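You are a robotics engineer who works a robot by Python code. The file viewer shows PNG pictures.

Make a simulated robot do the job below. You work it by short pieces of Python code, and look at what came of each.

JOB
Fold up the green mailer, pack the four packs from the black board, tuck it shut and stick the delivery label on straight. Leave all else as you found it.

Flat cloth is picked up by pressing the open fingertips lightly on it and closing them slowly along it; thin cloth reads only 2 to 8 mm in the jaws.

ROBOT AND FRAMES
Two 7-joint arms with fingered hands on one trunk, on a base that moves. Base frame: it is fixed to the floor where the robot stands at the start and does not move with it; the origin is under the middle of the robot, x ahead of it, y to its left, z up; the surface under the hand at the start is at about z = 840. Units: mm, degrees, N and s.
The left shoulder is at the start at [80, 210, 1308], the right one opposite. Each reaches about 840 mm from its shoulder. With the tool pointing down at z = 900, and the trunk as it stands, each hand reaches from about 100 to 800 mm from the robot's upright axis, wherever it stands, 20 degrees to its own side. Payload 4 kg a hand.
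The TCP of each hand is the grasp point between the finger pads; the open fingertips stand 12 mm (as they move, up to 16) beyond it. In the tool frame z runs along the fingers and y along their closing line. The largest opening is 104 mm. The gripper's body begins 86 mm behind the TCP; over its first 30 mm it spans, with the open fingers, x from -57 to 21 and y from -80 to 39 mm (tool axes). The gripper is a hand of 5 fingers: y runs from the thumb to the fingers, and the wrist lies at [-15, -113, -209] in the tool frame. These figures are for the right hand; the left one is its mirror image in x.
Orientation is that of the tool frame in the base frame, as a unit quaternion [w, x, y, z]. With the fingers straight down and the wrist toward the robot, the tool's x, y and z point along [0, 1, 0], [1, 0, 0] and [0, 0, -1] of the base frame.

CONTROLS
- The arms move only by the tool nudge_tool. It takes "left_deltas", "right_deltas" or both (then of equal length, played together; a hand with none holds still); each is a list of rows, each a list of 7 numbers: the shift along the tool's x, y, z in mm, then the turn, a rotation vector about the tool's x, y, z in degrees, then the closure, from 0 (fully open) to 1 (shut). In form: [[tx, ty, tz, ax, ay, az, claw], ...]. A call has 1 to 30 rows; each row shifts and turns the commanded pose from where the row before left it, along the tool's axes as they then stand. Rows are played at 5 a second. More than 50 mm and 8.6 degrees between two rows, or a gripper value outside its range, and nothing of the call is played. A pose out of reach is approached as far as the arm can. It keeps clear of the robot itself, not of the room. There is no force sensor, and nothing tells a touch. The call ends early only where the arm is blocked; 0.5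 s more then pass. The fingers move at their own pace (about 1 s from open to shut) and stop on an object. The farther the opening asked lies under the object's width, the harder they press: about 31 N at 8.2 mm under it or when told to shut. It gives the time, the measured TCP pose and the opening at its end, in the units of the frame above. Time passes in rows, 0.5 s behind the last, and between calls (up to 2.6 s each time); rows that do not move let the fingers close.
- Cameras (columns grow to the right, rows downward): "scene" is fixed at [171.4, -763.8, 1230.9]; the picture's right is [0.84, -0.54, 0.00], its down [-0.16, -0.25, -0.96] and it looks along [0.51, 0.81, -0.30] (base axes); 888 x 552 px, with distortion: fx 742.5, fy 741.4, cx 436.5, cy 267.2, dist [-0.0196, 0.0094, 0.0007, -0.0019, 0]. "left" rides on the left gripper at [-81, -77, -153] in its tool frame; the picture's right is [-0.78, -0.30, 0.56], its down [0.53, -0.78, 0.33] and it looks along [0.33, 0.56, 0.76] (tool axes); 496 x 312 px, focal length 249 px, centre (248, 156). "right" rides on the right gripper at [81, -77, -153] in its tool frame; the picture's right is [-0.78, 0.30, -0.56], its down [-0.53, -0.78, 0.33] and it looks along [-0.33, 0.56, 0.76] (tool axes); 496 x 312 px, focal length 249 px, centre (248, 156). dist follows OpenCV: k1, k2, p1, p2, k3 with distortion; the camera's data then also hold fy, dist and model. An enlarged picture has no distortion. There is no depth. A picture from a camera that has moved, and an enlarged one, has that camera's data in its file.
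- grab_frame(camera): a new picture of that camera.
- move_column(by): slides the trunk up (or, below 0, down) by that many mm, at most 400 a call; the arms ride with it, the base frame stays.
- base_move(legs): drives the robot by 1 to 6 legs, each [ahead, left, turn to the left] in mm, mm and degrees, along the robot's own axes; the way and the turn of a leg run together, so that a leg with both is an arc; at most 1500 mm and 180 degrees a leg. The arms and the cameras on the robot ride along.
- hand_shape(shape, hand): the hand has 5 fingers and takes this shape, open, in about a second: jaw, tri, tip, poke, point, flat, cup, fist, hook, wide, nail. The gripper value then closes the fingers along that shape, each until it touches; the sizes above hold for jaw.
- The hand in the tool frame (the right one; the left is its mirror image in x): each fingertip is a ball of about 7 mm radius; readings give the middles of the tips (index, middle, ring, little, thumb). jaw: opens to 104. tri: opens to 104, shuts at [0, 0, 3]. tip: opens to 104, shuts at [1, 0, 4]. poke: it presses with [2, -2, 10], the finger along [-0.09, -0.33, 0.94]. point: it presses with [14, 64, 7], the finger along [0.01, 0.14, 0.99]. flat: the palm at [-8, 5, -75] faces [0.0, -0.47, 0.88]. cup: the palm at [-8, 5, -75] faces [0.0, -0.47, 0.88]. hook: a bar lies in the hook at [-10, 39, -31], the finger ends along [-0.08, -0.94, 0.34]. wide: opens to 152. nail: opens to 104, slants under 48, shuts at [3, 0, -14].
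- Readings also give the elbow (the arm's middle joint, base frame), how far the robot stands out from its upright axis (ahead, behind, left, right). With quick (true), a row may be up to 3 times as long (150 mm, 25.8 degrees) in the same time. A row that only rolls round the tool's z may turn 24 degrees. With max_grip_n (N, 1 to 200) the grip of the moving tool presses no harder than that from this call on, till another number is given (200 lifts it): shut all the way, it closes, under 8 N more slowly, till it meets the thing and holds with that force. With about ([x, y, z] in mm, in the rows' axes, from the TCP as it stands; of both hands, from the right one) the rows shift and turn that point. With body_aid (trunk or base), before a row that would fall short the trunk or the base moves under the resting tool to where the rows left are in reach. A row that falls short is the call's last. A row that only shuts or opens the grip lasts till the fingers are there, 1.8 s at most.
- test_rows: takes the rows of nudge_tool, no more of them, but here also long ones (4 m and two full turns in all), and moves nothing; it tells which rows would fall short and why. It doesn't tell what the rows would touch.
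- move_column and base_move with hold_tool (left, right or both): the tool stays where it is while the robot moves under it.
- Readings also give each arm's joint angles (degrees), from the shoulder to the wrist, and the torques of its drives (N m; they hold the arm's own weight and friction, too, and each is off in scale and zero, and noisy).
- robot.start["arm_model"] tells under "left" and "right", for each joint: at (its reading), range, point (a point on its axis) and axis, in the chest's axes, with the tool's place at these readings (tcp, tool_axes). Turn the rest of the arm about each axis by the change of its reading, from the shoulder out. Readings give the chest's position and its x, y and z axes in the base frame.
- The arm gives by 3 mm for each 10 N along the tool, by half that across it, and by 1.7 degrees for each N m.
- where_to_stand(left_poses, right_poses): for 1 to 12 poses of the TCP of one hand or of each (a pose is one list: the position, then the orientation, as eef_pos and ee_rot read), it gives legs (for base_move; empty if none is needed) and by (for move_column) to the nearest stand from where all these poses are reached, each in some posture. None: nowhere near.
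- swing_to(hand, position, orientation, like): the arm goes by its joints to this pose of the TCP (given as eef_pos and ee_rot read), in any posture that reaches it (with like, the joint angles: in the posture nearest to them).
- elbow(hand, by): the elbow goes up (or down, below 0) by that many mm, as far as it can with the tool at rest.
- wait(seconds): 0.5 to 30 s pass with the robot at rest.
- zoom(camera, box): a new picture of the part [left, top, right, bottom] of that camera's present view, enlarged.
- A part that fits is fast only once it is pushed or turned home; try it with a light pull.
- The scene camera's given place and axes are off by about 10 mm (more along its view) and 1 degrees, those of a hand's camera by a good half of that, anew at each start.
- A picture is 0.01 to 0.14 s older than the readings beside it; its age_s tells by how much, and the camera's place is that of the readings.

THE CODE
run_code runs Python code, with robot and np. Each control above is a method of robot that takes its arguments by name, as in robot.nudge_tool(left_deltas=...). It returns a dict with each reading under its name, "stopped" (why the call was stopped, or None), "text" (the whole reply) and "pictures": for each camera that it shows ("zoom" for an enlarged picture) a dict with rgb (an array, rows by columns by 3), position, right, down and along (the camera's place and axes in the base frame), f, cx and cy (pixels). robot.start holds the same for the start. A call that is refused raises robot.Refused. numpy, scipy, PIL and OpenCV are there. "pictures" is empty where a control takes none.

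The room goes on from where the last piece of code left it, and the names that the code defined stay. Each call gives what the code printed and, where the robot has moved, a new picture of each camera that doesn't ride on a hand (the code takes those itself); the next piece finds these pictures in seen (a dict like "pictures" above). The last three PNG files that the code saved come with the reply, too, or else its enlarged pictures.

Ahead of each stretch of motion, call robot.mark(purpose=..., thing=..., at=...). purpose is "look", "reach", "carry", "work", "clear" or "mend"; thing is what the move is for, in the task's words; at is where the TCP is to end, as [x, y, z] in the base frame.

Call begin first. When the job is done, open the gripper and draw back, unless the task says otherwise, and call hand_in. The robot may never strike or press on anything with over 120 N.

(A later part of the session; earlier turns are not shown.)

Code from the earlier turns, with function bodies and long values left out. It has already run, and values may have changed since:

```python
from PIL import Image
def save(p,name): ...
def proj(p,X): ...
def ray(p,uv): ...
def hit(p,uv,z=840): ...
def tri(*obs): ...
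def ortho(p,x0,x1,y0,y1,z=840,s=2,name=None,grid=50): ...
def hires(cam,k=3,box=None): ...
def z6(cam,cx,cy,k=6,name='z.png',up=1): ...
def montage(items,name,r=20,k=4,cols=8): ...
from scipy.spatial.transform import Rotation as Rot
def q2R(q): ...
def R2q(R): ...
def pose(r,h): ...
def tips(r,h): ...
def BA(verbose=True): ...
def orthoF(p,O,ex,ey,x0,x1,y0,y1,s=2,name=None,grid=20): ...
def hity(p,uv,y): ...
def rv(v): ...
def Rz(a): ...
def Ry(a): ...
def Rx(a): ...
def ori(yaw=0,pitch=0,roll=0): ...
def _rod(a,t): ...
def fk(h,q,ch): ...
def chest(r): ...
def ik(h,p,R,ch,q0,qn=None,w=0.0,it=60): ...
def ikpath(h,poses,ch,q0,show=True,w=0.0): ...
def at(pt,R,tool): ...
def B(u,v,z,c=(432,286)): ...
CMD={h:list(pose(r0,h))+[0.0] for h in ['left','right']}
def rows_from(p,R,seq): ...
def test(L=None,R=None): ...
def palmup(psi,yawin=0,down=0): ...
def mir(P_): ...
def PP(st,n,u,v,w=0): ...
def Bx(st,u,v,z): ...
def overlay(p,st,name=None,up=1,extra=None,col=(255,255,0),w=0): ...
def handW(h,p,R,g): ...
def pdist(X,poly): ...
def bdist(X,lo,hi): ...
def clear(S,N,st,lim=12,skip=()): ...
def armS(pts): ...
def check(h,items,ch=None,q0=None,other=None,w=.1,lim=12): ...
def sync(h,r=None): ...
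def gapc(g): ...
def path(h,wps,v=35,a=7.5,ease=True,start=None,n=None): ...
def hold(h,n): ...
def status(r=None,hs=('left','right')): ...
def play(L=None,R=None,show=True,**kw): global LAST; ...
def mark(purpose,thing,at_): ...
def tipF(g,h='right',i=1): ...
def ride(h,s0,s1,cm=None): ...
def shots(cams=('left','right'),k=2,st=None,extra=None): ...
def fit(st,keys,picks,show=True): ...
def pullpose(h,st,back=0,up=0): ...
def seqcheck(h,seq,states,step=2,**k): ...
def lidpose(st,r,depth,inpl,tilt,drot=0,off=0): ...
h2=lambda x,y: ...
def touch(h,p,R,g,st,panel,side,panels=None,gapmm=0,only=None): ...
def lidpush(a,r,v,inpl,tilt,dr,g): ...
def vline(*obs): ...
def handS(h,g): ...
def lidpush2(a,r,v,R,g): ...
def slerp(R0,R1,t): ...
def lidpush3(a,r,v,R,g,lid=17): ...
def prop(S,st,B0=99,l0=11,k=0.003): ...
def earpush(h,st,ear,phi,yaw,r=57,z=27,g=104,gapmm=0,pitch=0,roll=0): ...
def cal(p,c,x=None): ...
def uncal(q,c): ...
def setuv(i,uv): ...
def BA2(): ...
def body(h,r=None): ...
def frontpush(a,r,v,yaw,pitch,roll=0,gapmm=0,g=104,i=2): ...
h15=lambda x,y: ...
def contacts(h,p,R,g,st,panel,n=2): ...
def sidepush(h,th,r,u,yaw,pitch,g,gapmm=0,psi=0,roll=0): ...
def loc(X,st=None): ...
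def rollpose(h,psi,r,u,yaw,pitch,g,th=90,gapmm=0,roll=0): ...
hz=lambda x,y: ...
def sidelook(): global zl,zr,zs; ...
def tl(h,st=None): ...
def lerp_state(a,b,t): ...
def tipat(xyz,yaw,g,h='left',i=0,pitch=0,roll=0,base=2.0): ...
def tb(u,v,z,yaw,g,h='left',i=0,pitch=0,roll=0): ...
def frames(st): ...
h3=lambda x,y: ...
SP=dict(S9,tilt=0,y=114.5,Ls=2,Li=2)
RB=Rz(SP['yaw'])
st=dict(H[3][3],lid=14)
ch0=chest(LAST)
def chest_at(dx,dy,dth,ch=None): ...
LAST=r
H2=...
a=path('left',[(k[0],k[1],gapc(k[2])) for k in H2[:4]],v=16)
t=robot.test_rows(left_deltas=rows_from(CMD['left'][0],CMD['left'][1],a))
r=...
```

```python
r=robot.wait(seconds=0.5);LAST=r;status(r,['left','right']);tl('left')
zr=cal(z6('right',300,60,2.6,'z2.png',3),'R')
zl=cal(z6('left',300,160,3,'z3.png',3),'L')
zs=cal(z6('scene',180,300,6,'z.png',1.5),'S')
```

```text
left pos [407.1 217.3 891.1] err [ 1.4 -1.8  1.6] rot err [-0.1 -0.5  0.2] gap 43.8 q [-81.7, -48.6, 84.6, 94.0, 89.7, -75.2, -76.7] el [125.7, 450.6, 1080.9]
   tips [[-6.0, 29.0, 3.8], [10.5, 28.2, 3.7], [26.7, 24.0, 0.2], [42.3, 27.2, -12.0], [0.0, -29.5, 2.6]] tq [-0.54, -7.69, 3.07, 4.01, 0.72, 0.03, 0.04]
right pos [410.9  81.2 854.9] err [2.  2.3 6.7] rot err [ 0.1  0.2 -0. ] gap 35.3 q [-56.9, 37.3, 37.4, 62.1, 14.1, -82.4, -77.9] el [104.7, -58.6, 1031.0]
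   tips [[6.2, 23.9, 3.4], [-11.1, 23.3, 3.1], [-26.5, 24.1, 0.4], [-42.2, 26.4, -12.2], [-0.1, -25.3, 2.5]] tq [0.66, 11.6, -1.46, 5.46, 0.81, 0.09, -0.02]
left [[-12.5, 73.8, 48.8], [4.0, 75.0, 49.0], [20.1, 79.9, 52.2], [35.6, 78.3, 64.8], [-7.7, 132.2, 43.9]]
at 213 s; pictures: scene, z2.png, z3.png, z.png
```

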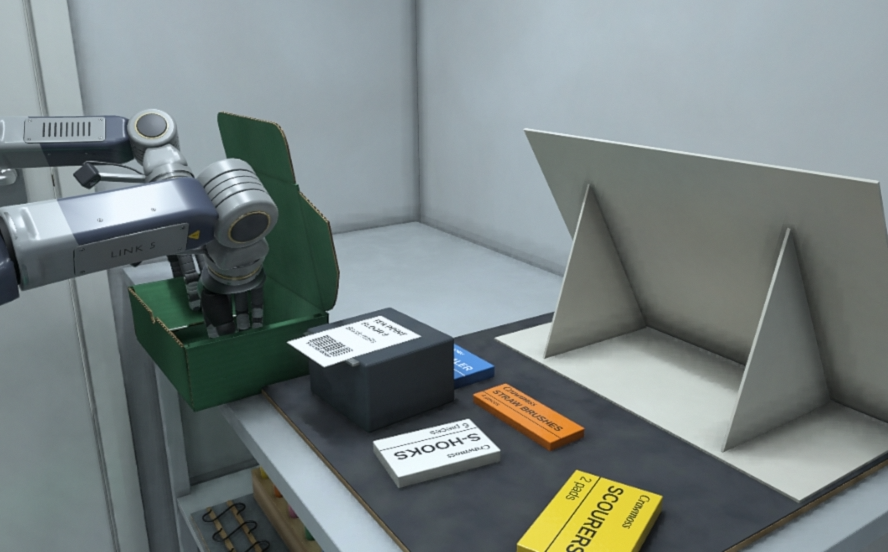

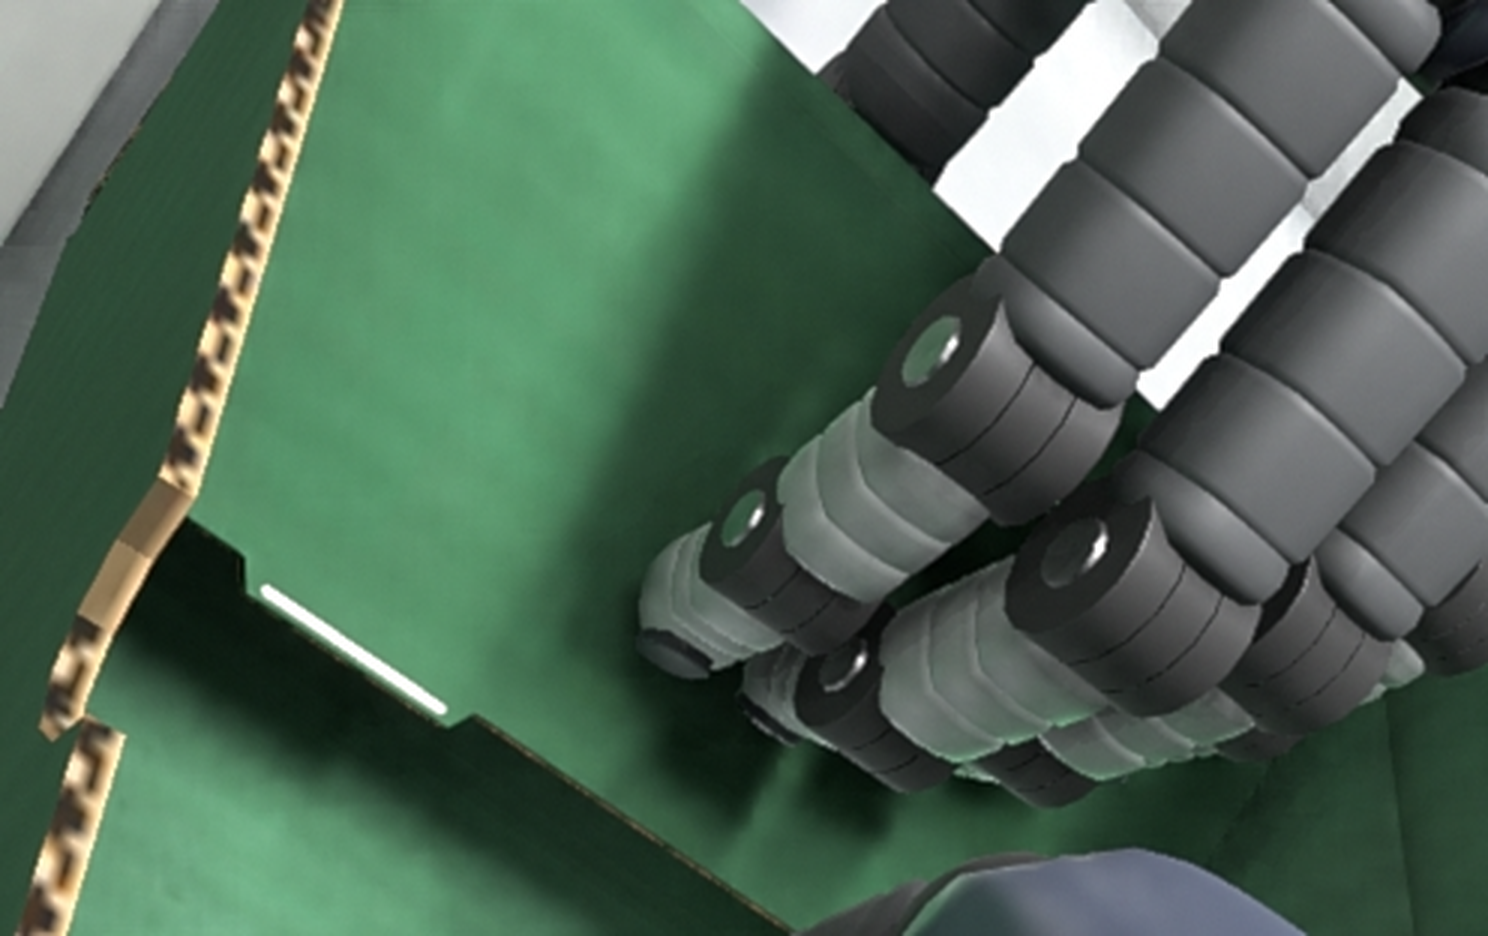

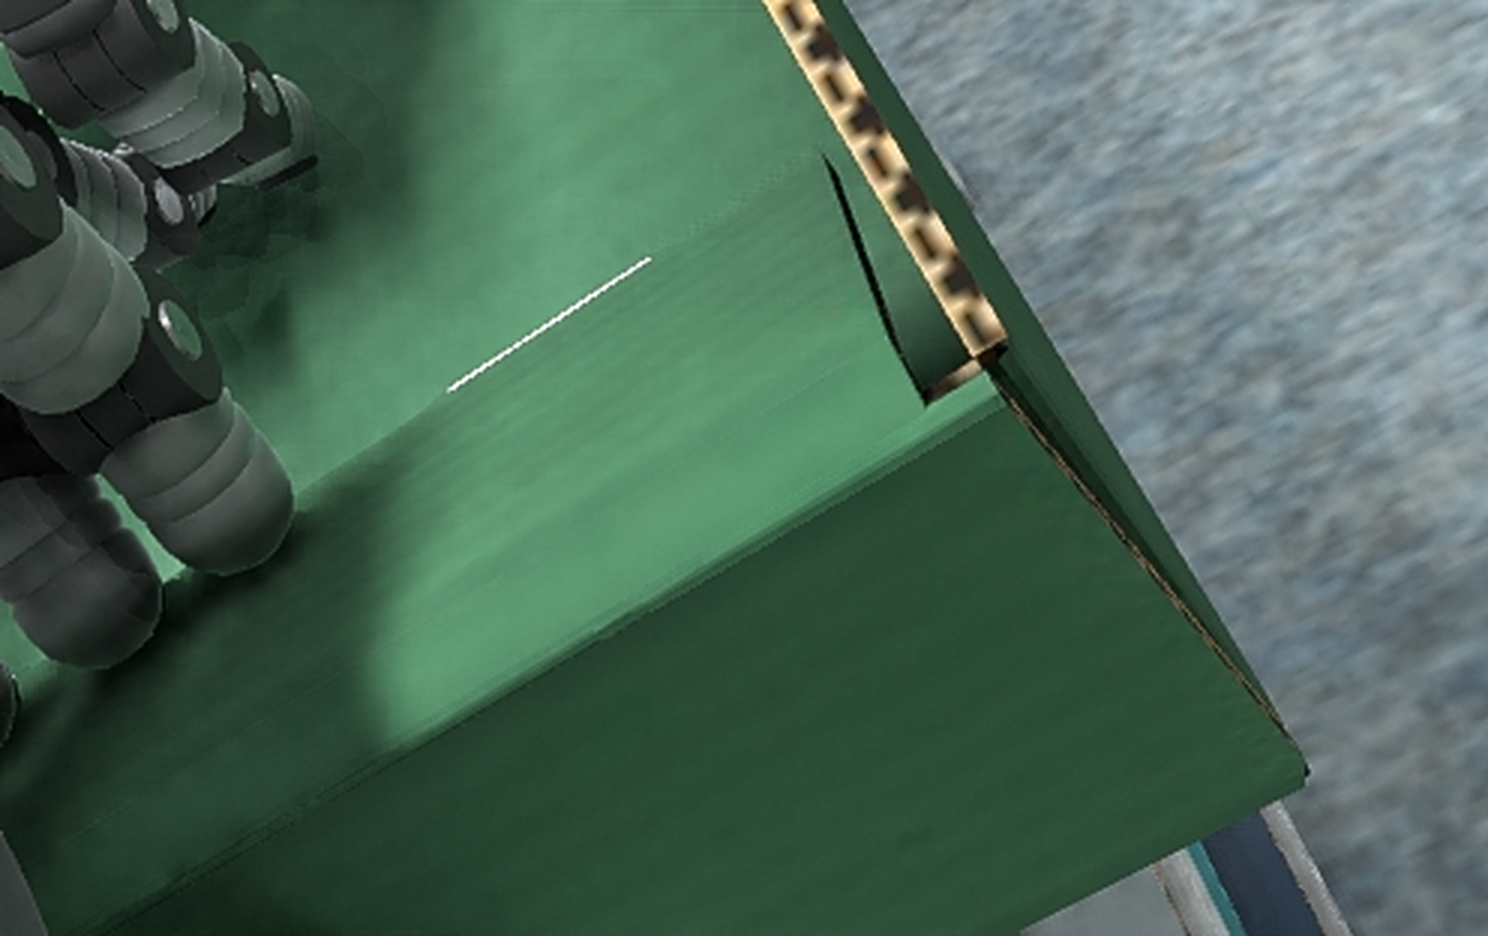

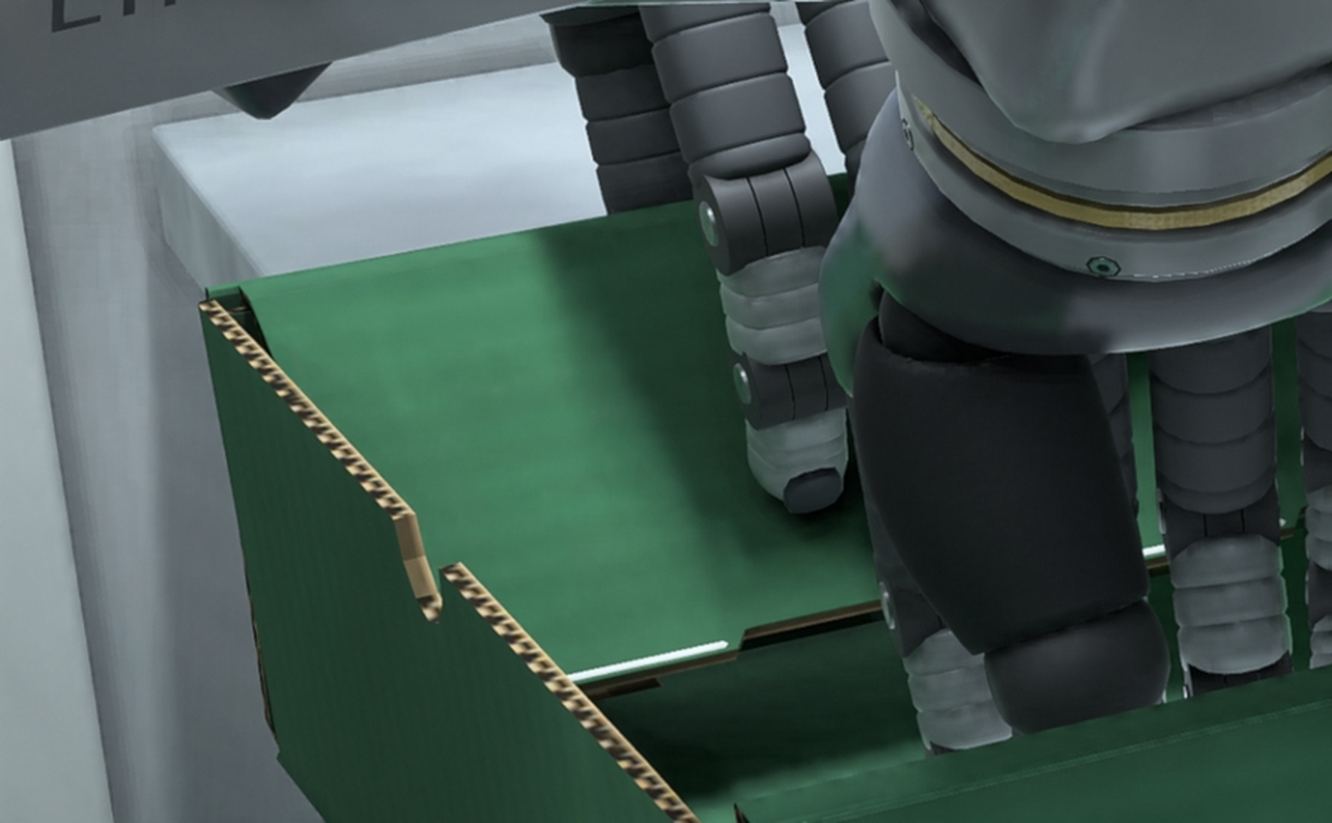

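```python
pr,Rr=pose(LAST,'right')[:2];CMD['right'][0]=np.array(pr)
RP=RB@ori(-90,0)
k=rollpose('left',154,53,3,90,1,31);print(loc(k[0]))
pE=Bx(SP,-8,121,32);pE2=Bx(SP,-8,122,33.5)
a=path('left',[(k[0],k[1],gapc(31),9),(Bx(SP,-8,117,31),RP,gapc(14),4),(pE,RP,1.0,3)],ease=False)+[(pE2,RP,1.0)]*3
b=path('right',[(CMD['right'][0]+[0,0,-4.5],CMD['right'][1],CMD['right'][2])],n=2,ease=False)
print(len(a))
mark('work','left side wall of the green mailer',pE2)
r=play(L=a,R=b,max_grip_n=200);tl('left')
zr=cal(z6('right',300,70,2.6,'z2.png',3),'R')
zl=cal(z6('left',300,150,3,'z3.png',3),'L')
zs=cal(z6('scene',180,305,6,'z.png',1.5),'S')
```

```text
[ -8.         108.6669834   35.13416249]
9
rows 9 t 215.2 chest [-29.5, 48.3, 1278.8] 
left pos [406.1 234.  874.3] err [ 0.6 -2.1 -0.7] rot err [ 0.  -0.2  0.3] gap 23.7 q [-83.3, -50.4, 82.9, 93.2, 85.5, -74.8, -75.4] el [133.2, 454.7, 1089.5]
   tips [[-6.2, 19.8, 3.7], [11.1, 20.7, 4.0], [28.0, 20.7, 0.7], [43.1, 15.0, -11.9], [-1.5, -12.9, 2.3]] tq [-0.05, -9.6, 4.26, 4.5, 0.56, -0.02, 0.02]
right pos [411.1  81.5 854.9] err [0.2 0.3 4.5] rot err [ 0.5  0.  -0.1] gap 34.9 q [-56.7, 37.5, 37.4, 61.6, 14.4, -82.0, -78.1] el [103.1, -61.5, 1031.5]
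   tips [[6.9, 25.3, 3.7], [-11.1, 23.3, 3.1], [-26.5, 24.1, 0.4], [-42.2, 26.4, -12.2], [-0.7, -24.3, 2.8]] tq [1.02, 7.99, -1.21, 2.94, -0.34, 0.15, -0.15]
left [[-13.5, 100.1, 29.1], [3.8, 99.3, 28.8], [20.7, 99.3, 32.2], [35.7, 105.1, 44.9], [-9.0, 132.8, 30.5]]
at 215 s; pictures: scene, z2.png, z3.png, z.png
```

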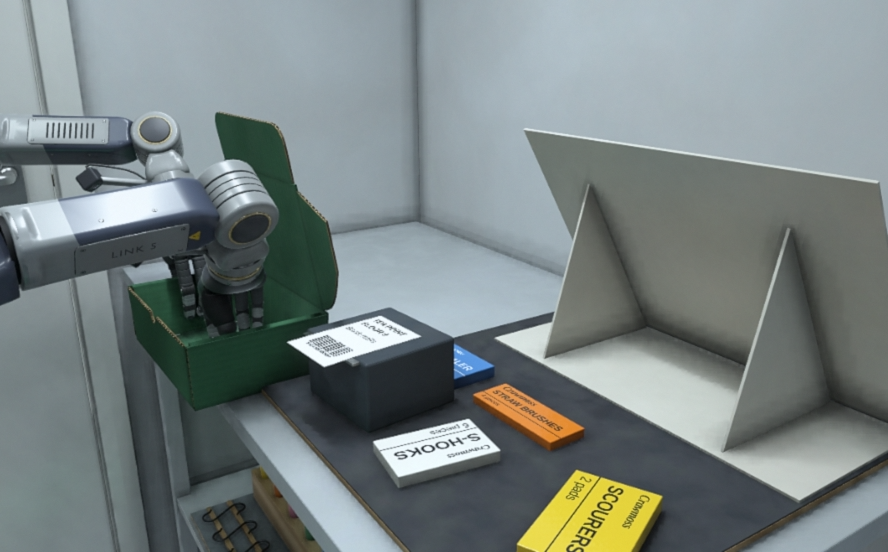

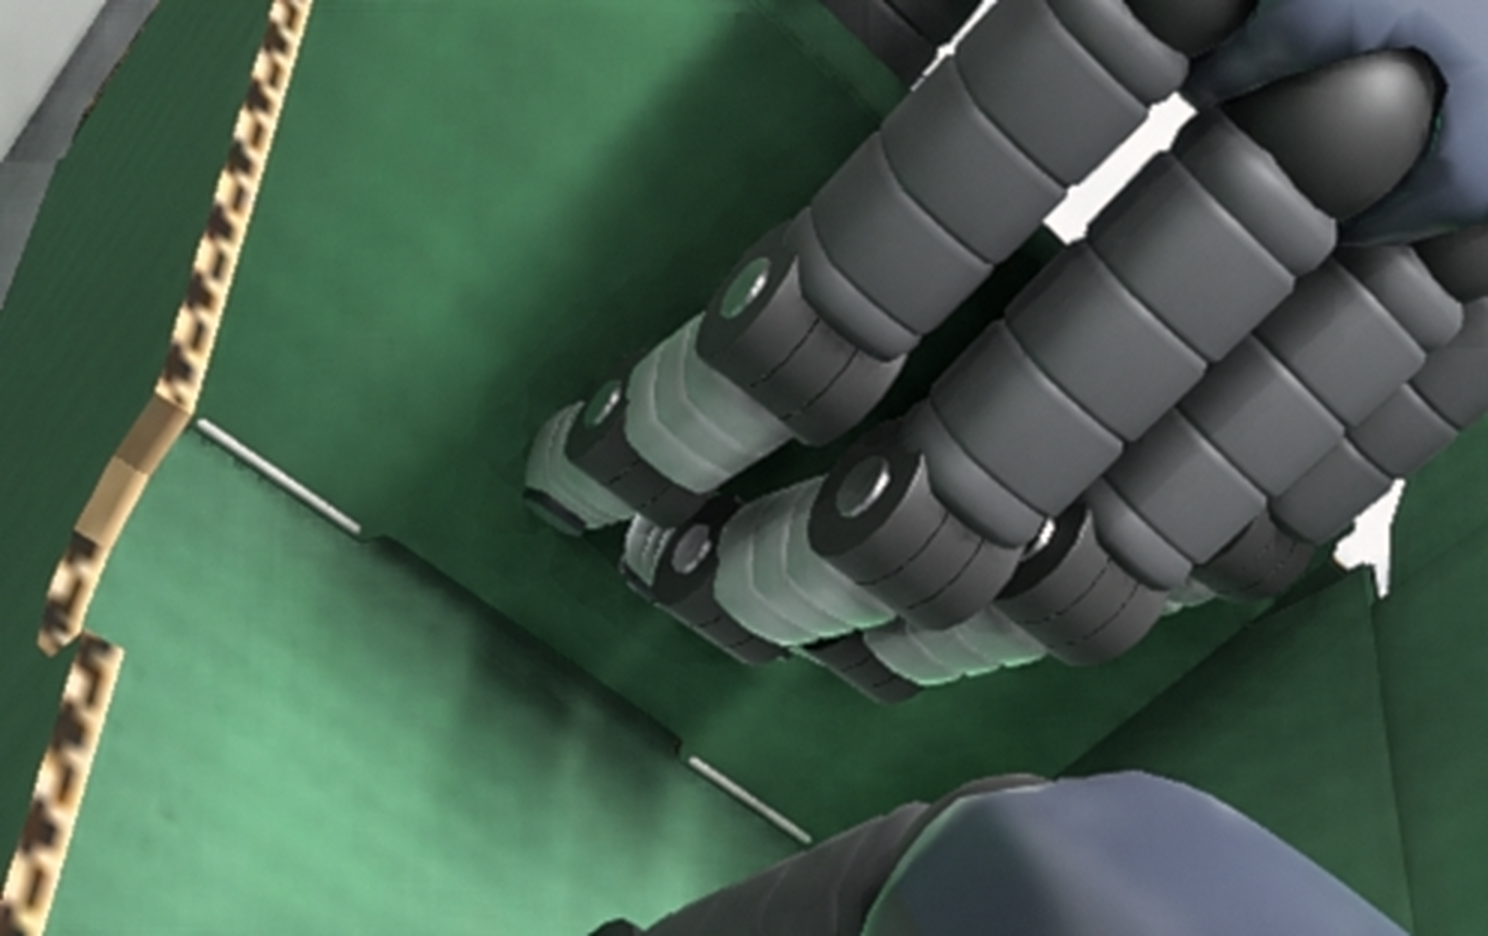

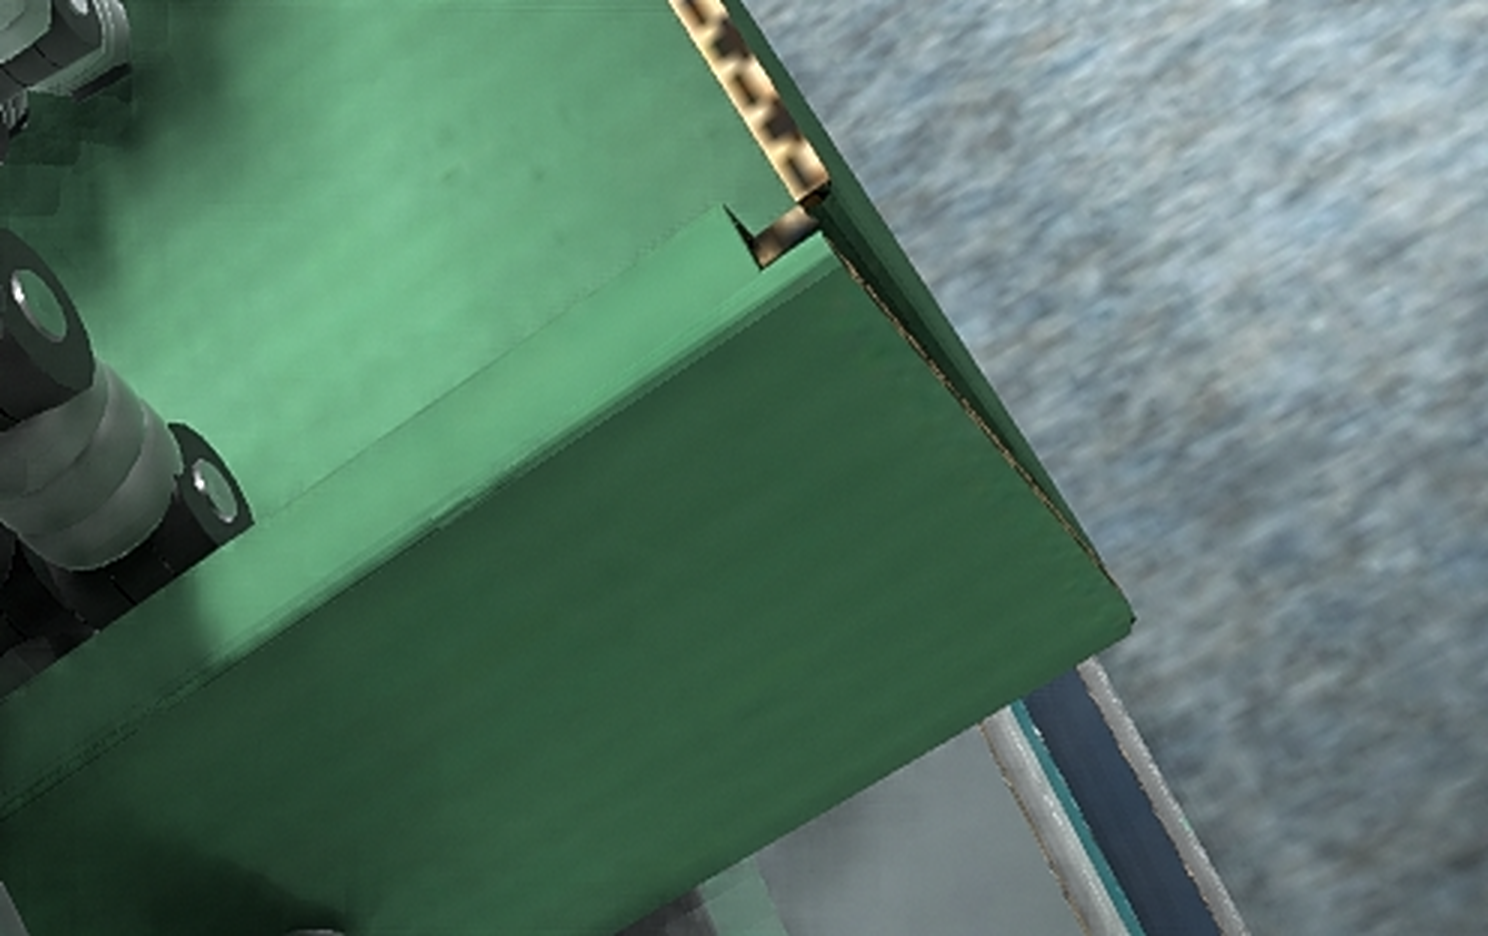

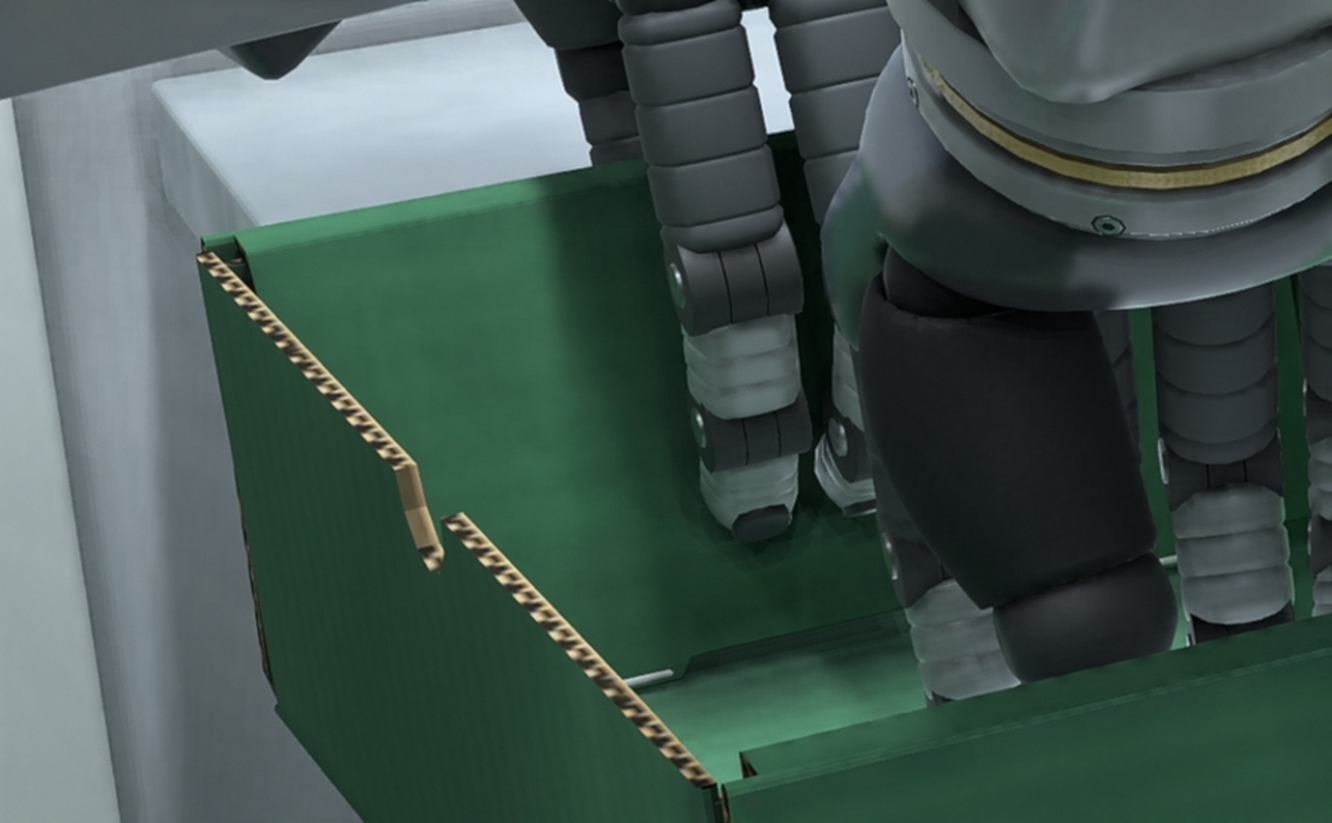

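```python
pU=pE2+RB@[0,1,5.5]
a=path('left',[(pU,RP,1.0)],n=3,ease=False)+[(pU,RP,1.0)]*3
b=path('right',[(CMD['right'][0]+[0,0,-3.5],CMD['right'][1],CMD['right'][2])],n=2,ease=False)
mark('work','left side wall of the green mailer',pU)
r=play(L=a,R=b);tl('left')
zr=cal(z6('right',300,70,2.6,'z2.png',3),'R')
zs=cal(z6('scene',180,305,6,'z.png',1.5),'S')
```

```text
rows 6 t 216.9 chest [-30.3, 50.6, 1279.4] 
left pos [406.7 238.7 877.6] err [ 1.3  1.6 -2.9] rot err [ 0.2 -0.2  0.2] gap 11.3 q [-83.1, -50.8, 83.3, 93.6, 85.7, -75.3, -75.2] el [130.6, 460.3, 1094.3]
   tips [[-6.5, 10.9, 2.1], [11.1, 11.8, 3.8], [27.0, 14.0, -1.2], [43.3, 11.9, -13.2], [-0.5, -7.1, 0.7]] tq [-2.43, -8.49, 4.87, 6.85, 2.2, 0.47, 0.22]
right pos [411.7  84.9 856.2] err [0.8 3.7 9.3] rot err [ 0.6 -0.2 -0. ] gap 34.2 q [-56.6, 37.5, 37.3, 61.7, 14.5, -81.9, -78.1] el [101.8, -59.2, 1030.8]
   tips [[7.0, 23.2, 3.4], [-11.1, 23.3, 3.1], [-26.5, 24.1, 0.4], [-42.2, 26.4, -12.2], [0.0, -26.5, 2.7]] tq [1.1, 3.62, -0.87, 0.06, -1.33, -0.04, -0.21]
left [[-13.1, 113.7, 33.9], [4.5, 112.8, 32.3], [20.4, 110.7, 37.4], [36.6, 112.8, 49.4], [-7.2, 131.7, 35.4]]
at 217 s; pictures: scene, z2.png, z.png
```

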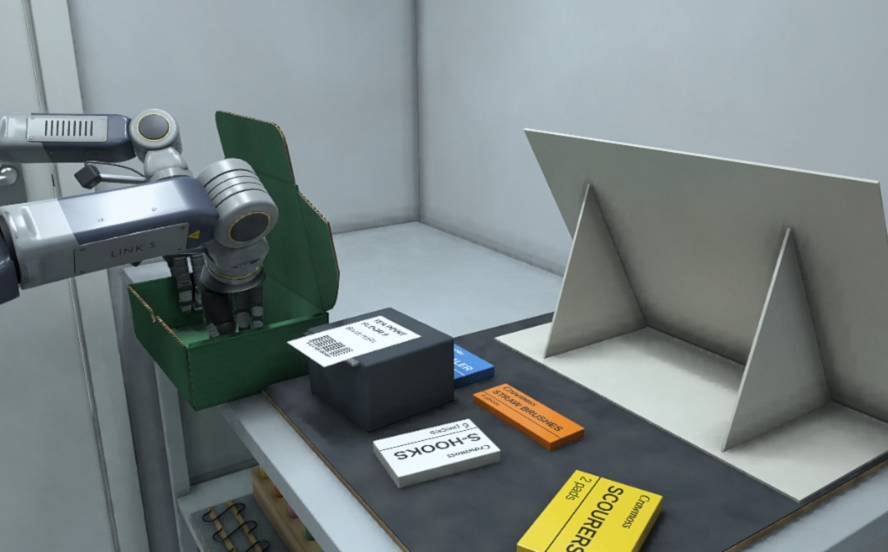

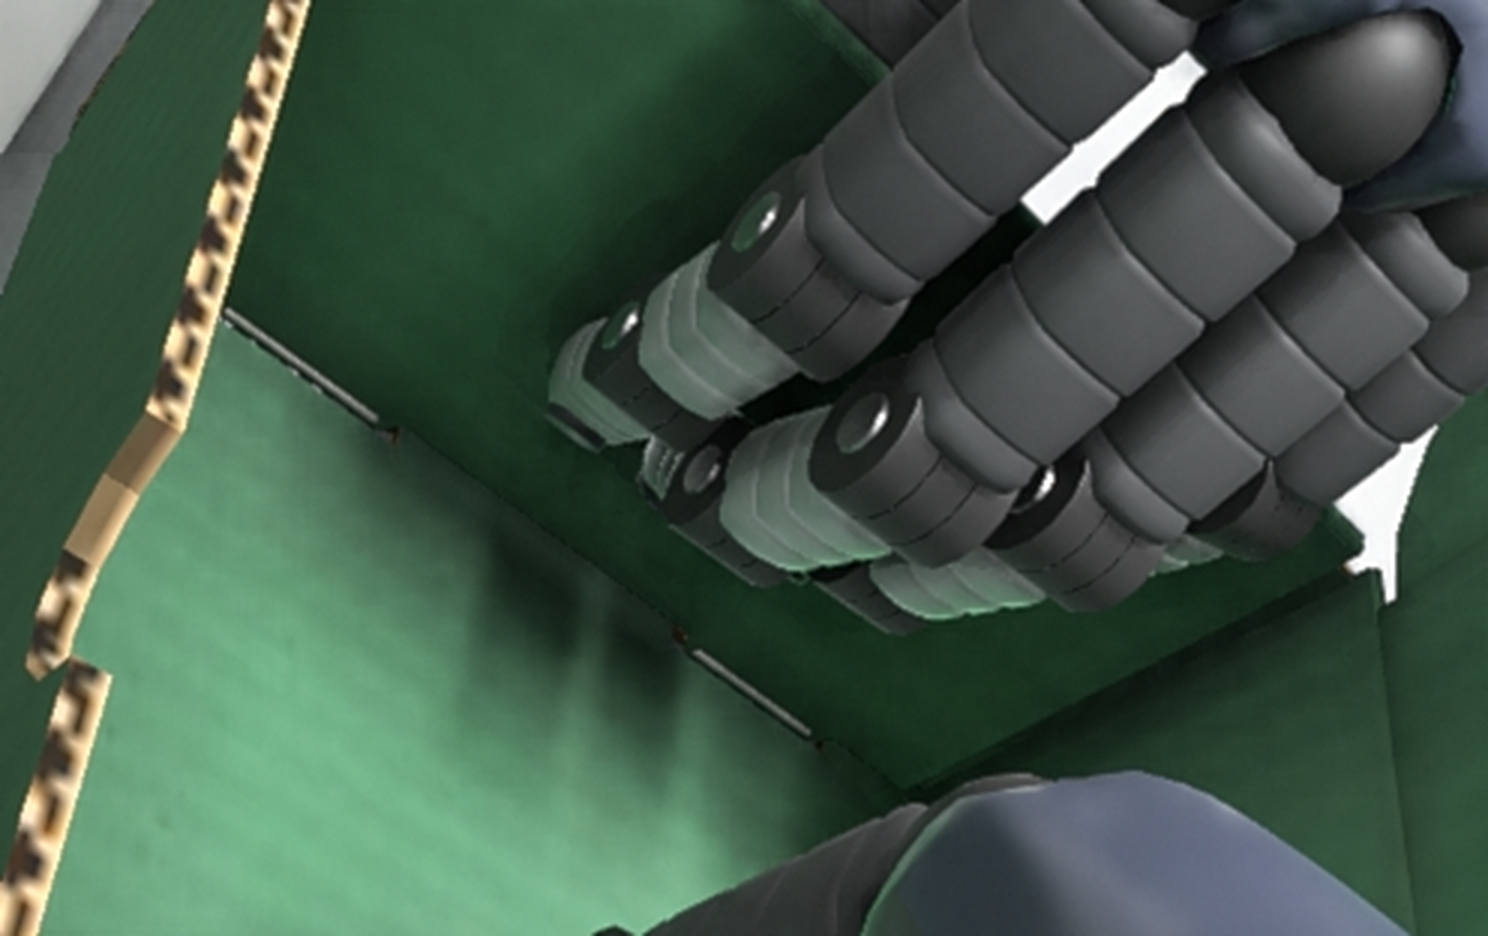

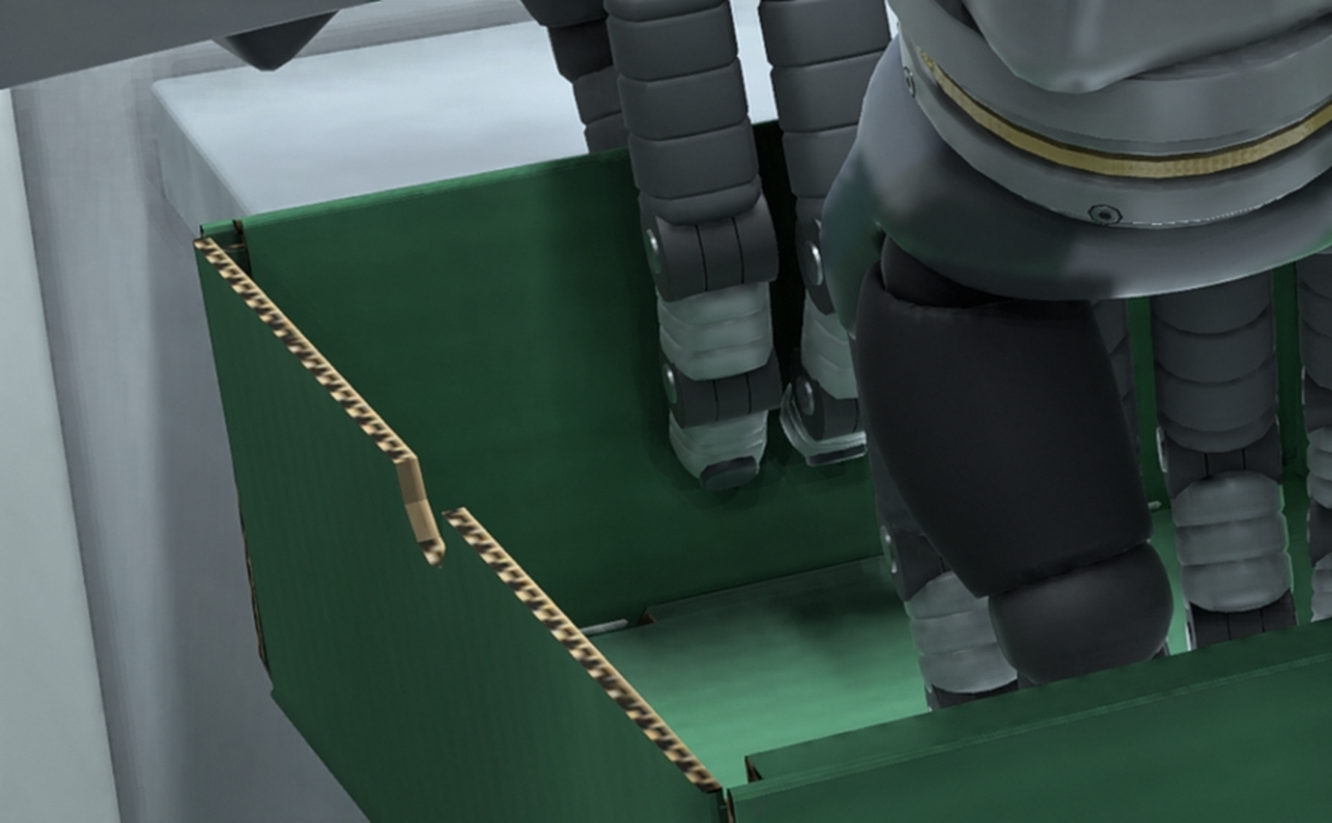

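```python
p=robot.zoom(camera='scene',box=[160,310,210,341])['pictures']['zoom']
I=np.clip((p['rgb']/255.)**0.7*330,0,255).astype('uint8');Image.fromarray(I).save('z.png')
SP.update(Lo=90,Ls=88,Li=92,F=89,FL=90,BL=90,B=86,lid=15)
V=shots(('left','right'),2,SP)
c=chest(LAST)
for tgt in [(478,195),(478,170),(475,150)]:
    SN=dict(SP,x=tgt[0],y=tgt[1],yaw=0);q=np.array(LAST['left_joint angles'])
    for t in np.linspace(.1,1,10):
        pp,RR,_=ride('left',SP,lerp_state(SP,SN,t));q,e,ea,pts=ik('left',pp,RR,c,q)
    print(tgt,q.round(0),pts[3].round(0),round(e,1))
    q2,e,ea,pts=ik('left',pp+[0,0,60],RR,c,q);print('   up',q2.round(0),pts[3].round(0),round(e,1))
```

```text
(478, 195) [-95. -58.  94.  70.  96. -82. -92.] [ 188.  467. 1118.] 0.0
   up [-94. -63.  97.  76.  99. -86. -85.] [ 189.  480. 1140.] 0.0
(478, 170) [-96. -57.  93.  73.  94. -80. -88.] [ 191.  463. 1113.] 0.0
   up [-95. -62.  97.  79.  98. -85. -81.] [ 193.  476. 1135.] 0.0
(475, 150) [-97. -56.  93.  76.  93. -79. -85.] [ 191.  460. 1109.] 0.0
   up [-96. -61.  96.  82.  96. -83. -78.] [ 195.  473. 1131.] 0.0
at 217 s; pictures: z.png, left.png, right.png
```

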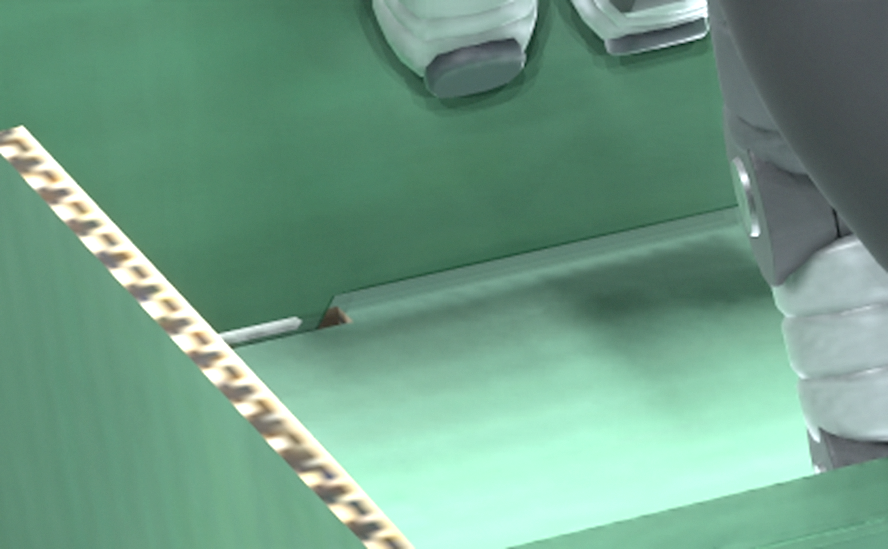

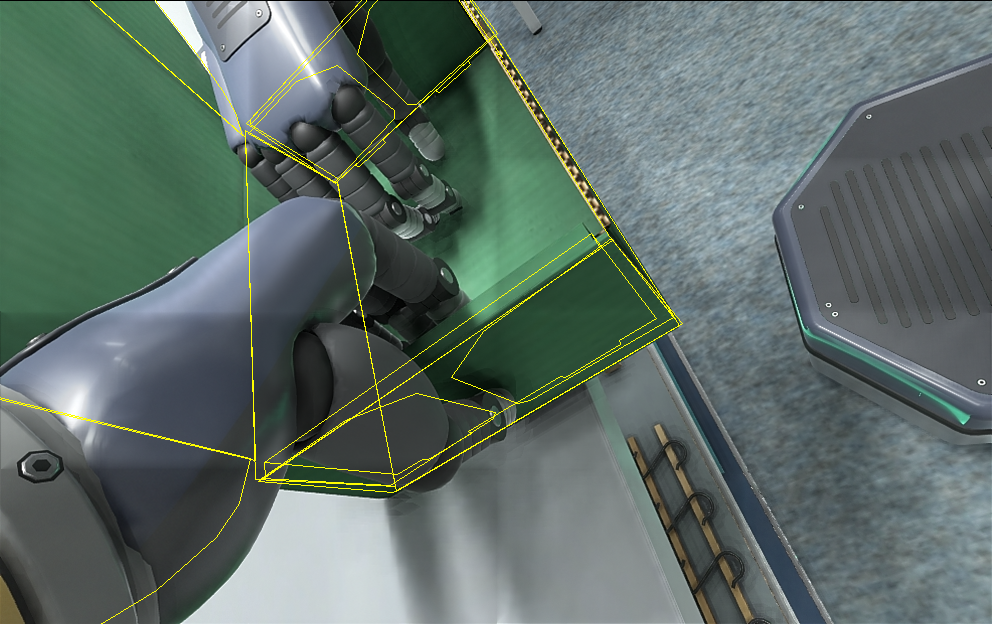

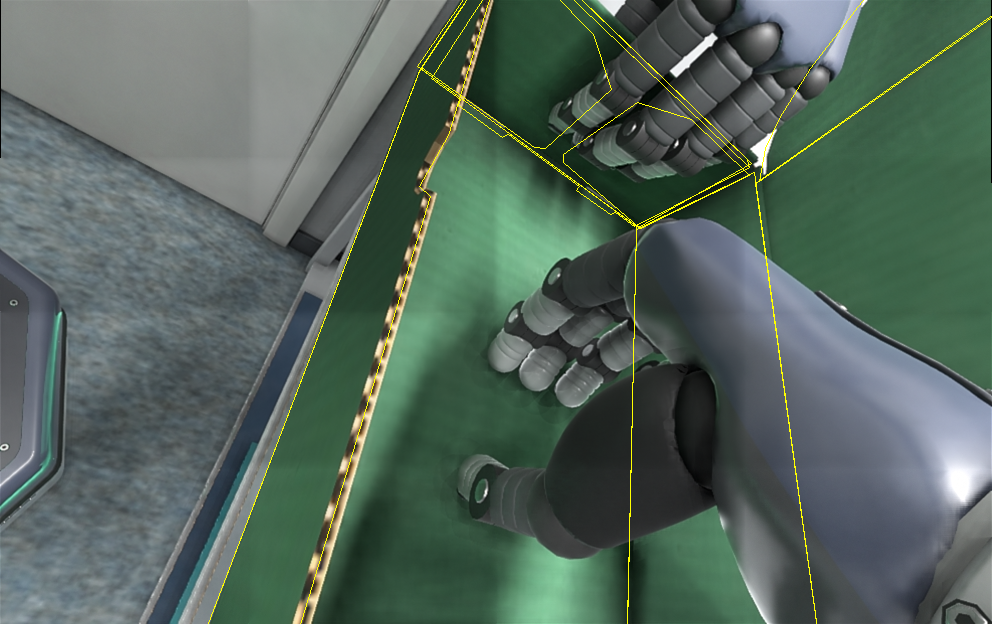

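```python
l,r_=V['left'],V['right']
print(LAST['stands out'],LAST['robot x, y, heading'])
bx=np.array([*LAST['robot x, y, heading'][:2],0]);Rb=Rz(LAST['robot x, y, heading'][2])
for z in (100,150,200,250,300):
    print(z,'L',[(Rb.T@(hit(l,uv,z)-bx))[:2].round(0).tolist() for uv in [(843,97),(775,215),(803,325),(965,430)]],'R',[(Rb.T@(hit(r_,uv,z)-bx))[:2].round(0).tolist() for uv in [(5,245),(62,312),(62,460),(5,520)]])
def q4(R): x,y,z,w=Rot.from_matrix(R).as_quat();return [w,x,y,z]
poses=[[550,-397,861]+q4(ori(-65)),[506,-239,861]+q4(ori(82)),[620,-90,861]+q4(ori(92)),[620,-229,860]+q4(ori(0)),[478,150,856]+q4(ori(90)),[478,240,856]+q4(ori(90)),[470,0,955]+q4(ori(90))]
print(robot.where_to_stand(right_poses=poses)['text'])
```

```text
[487.0, 270.0, 507.0, 298.0] [-29.8, 48.5, -18.0]
100 L [[84.0, -375.0], [241.0, -173.0], [246.0, 47.0], [94.0, 239.0]] R [[-33.0, 283.0], [83.0, 258.0], [236.0, 114.0], [245.0, 32.0]]
150 L [[93.0, -336.0], [242.0, -145.0], [246.0, 64.0], [103.0, 246.0]] R [[-13.0, 272.0], [96.0, 248.0], [241.0, 112.0], [250.0, 35.0]]
200 L [[102.0, -296.0], [242.0, -116.0], [246.0, 81.0], [111.0, 253.0]] R [[7.0, 260.0], [110.0, 238.0], [247.0, 110.0], [255.0, 37.0]]
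250 L [[111.0, -257.0], [243.0, -87.0], [246.0, 98.0], [119.0, 259.0]] R [[28.0, 249.0], [124.0, 228.0], [252.0, 108.0], [260.0, 40.0]]
300 L [[120.0, -217.0], [243.0, -58.0], [247.0, 115.0], [128.0, 266.0]] R [[48.0, 238.0], [138.0, 218.0], [258.0, 106.0], [265.0, 42.0]]
legs: [[150.0, 0.0, 0.0], [0.0, 0.0, 15.0]]
by: -100.0
at 217 s; pictures: scene
```

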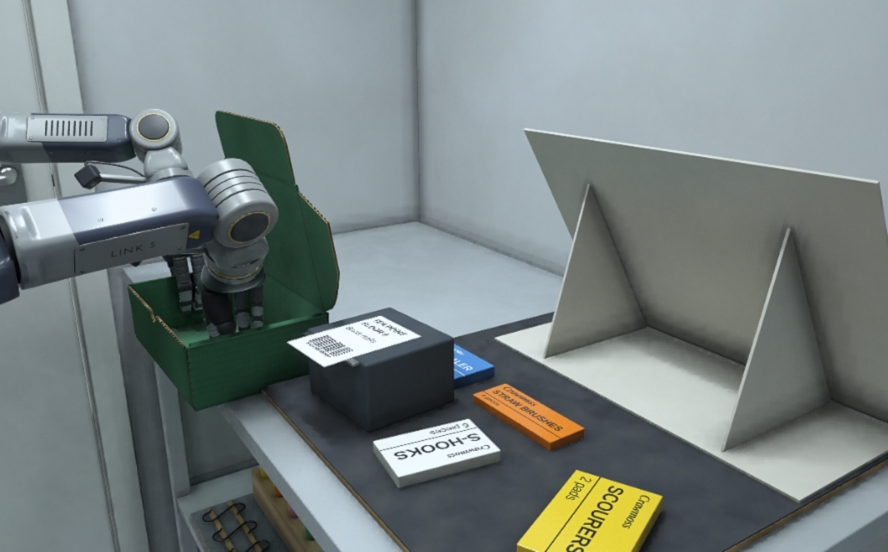

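```python
SN=dict(SP,x=478,y=195,yaw=0.5)
pl0=CMD['left'][0].copy();pl0[2]=876.5;pl0[:2]+=[0.8,1.0]
pn,Rn,_=ride('left',SP,SN,(pl0,RP,1.0))
a=path('left',[(pl0,RP,1.0)],n=2,ease=False)+[(pl0,RP,1.0)]
a+=path('left',[(pn,Rn,1.0)],start=a[-1],n=9)+[(pn+[0,0,-2],Rn,1.0)]
p0,R0,c0=CMD['right']
RW=ori(69,6)
b=path('right',[(p0+[-4,0,45],R0,c0,22),(p0+[-16,-6,104],ori(80,4),gapc(40),26),(np.array([365,-70,985.]),ori(76,8),gapc(62),40),(np.array([328,-272,985.]),RW,gapc(88),42)])
n=max(len(a),len(b));a+=[a[-1]]*(n-len(a));print(len(a),len(b))
sts=[lerp_state(SP,SN,np.clip((k[0][1]-pl0[1])/(pn[1]-pl0[1]),0,1)) for k in a]
o=seqcheck('right',b,sts,step=1,w=.0001,lim=14)
t=robot.test_rows(left_deltas=rows_from(CMD['left'][0],CMD['left'][1],a),right_deltas=rows_from(p0,R0,b+[b[-1]]*(n-len(b))));print(t['text'][:300])
```

```text
16 16
0        [-56  37  37  61  14 -82 -78]  el [ 105  -60 1032] wr [ 403  -32 1063] ['base:idx_tip -0', 'table:idx_tip 3'] 
1        [-56  38  36  63  15 -84 -77]  el [ 106  -59 1032] wr [ 402  -32 1078] [] 
2        [-56  38  35  67  15 -87 -75]  el [ 107  -58 1034] wr [ 400  -32 1099] [] 
3        [-56  39  34  70  15 -91 -72]  el [ 109  -56 1036] wr [ 397  -36 1121] [] 
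4        [-56  39  35  74  17 -95 -70]  el [ 111  -56 1037] wr [ 392  -47 1142] [] 
5        [-56  39  35  78  19 -97 -68]  el [ 109  -57 1035] wr [ 385  -58 1155] [] 
6        [ -54   37   36   83   21 -101  -68]  el [ 107  -65 1030] wr [ 375  -87 1164] [] 
7        [ -50   35   38   88   24 -107  -70]  el [ 107  -78 1025] wr [ 364 -131 1171] [] 
8        [ -45   34   39   92   26 -112  -73]  el [ 110  -92 1022] wr [ 353 -178 1175] [] 
9        [ -30   29   26   94   36 -113  -70]  el [ 106 -137 1010] wr [ 343 -219 1176] [] 
10       [ -14   27   12   94   44 -113  -68]  el [  99 -178 1004] wr [ 334 -255 1176] [] 
11       [   1   27    0   94   50 -113  -68]  el [  91 -213 1004] wr [ 324 -292 1177] [] 
12       [  15   28  -11   93   56 -113  -69]  el [  81 -245 1006] wr [ 314 -328 1177] [] 
13       [  27   30  -19   91   60 -113  -70]  el [  71 -273 1012] wr [ 304 -364 1179] [] 
14       [  34   33  -24   89   62 -113  -71]  el [  64 -293 1017] wr [ 297 -391 1180] [] 
15       [  36   34  -25   88   63 -113  -72]  el [  61 -301 1021] wr [ 294 -403 1181] [] 
every row is in reach
left fingertips at the last pose, as now bent (base frame): [[463.0, 306.0, 872.0], [480.0, 306.0, 872.0], [496.0, 305.0, 876.0], [512.0, 306.0, 888.0], [468.0, 325.0, 874.0]]
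right fingertips at the last pose, as now bent (base frame): [[329.0, -250.0, 983.0], [345.0, -255.0,
at 217 s; pictures: scene
```

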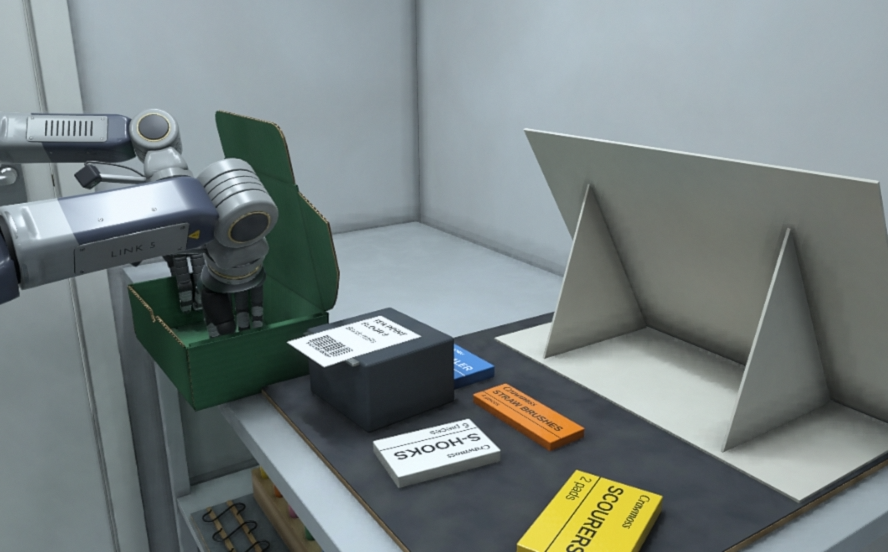

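```python
b=path('right',[(p0+[-4,0,45],R0,c0,22),(p0+[-14,-6,102],ori(80,4),gapc(40),26),(np.array([388,15,982.]),ori(78,8),gapc(56),18)])
mark('carry','green mailer',pn)
r=play(L=a[:13],R=b)
SP=dict(SN);RB=Rz(SP['yaw'])
V=shots(('left','right'),2,SP);zs=cal(z6('scene',230,280,3,'z.png',1.5),'S')
```

```text
rows 13 t 220.8 chest [-29.0, 49.0, 1280.9] 
left pos [469.8 317.7 875.3] err [ 0.  -1.2  0.8] rot err [ 0.  -0.3  0.2] gap 6.9 q [-94.1, -55.4, 96.1, 70.2, 92.6, -82.9, -91.8] el [183.0, 458.3, 1109.6]
   tips [[-6.1, 11.2, 4.0], [11.0, 11.3, 3.5], [26.8, 10.7, -1.3], [42.1, 8.9, -13.8], [-0.6, -6.0, 1.5]] tq [-1.16, -11.96, 3.64, 3.61, 0.49, 0.25, 0.09]
right pos [387.3  14.6 981.7] err [-0.7 -0.4 -0.3] rot err [ 0.1  0.  -0.1] gap 55.4 q [-52.9, 37.7, 41.7, 87.1, 21.3, -106.8, -71.8] el [114.2, -66.6, 1033.1]
   tips [[6.3, 34.6, 4.1], [-11.0, 35.3, 3.7], [-27.6, 35.4, 0.0], [-43.0, 38.3, -12.3], [-0.3, -36.4, 3.3]] tq [1.12, 11.26, -1.69, 4.67, 0.94, 0.15, -0.07]
at 221 s; pictures: scene, left.png, right.png, z.png
```

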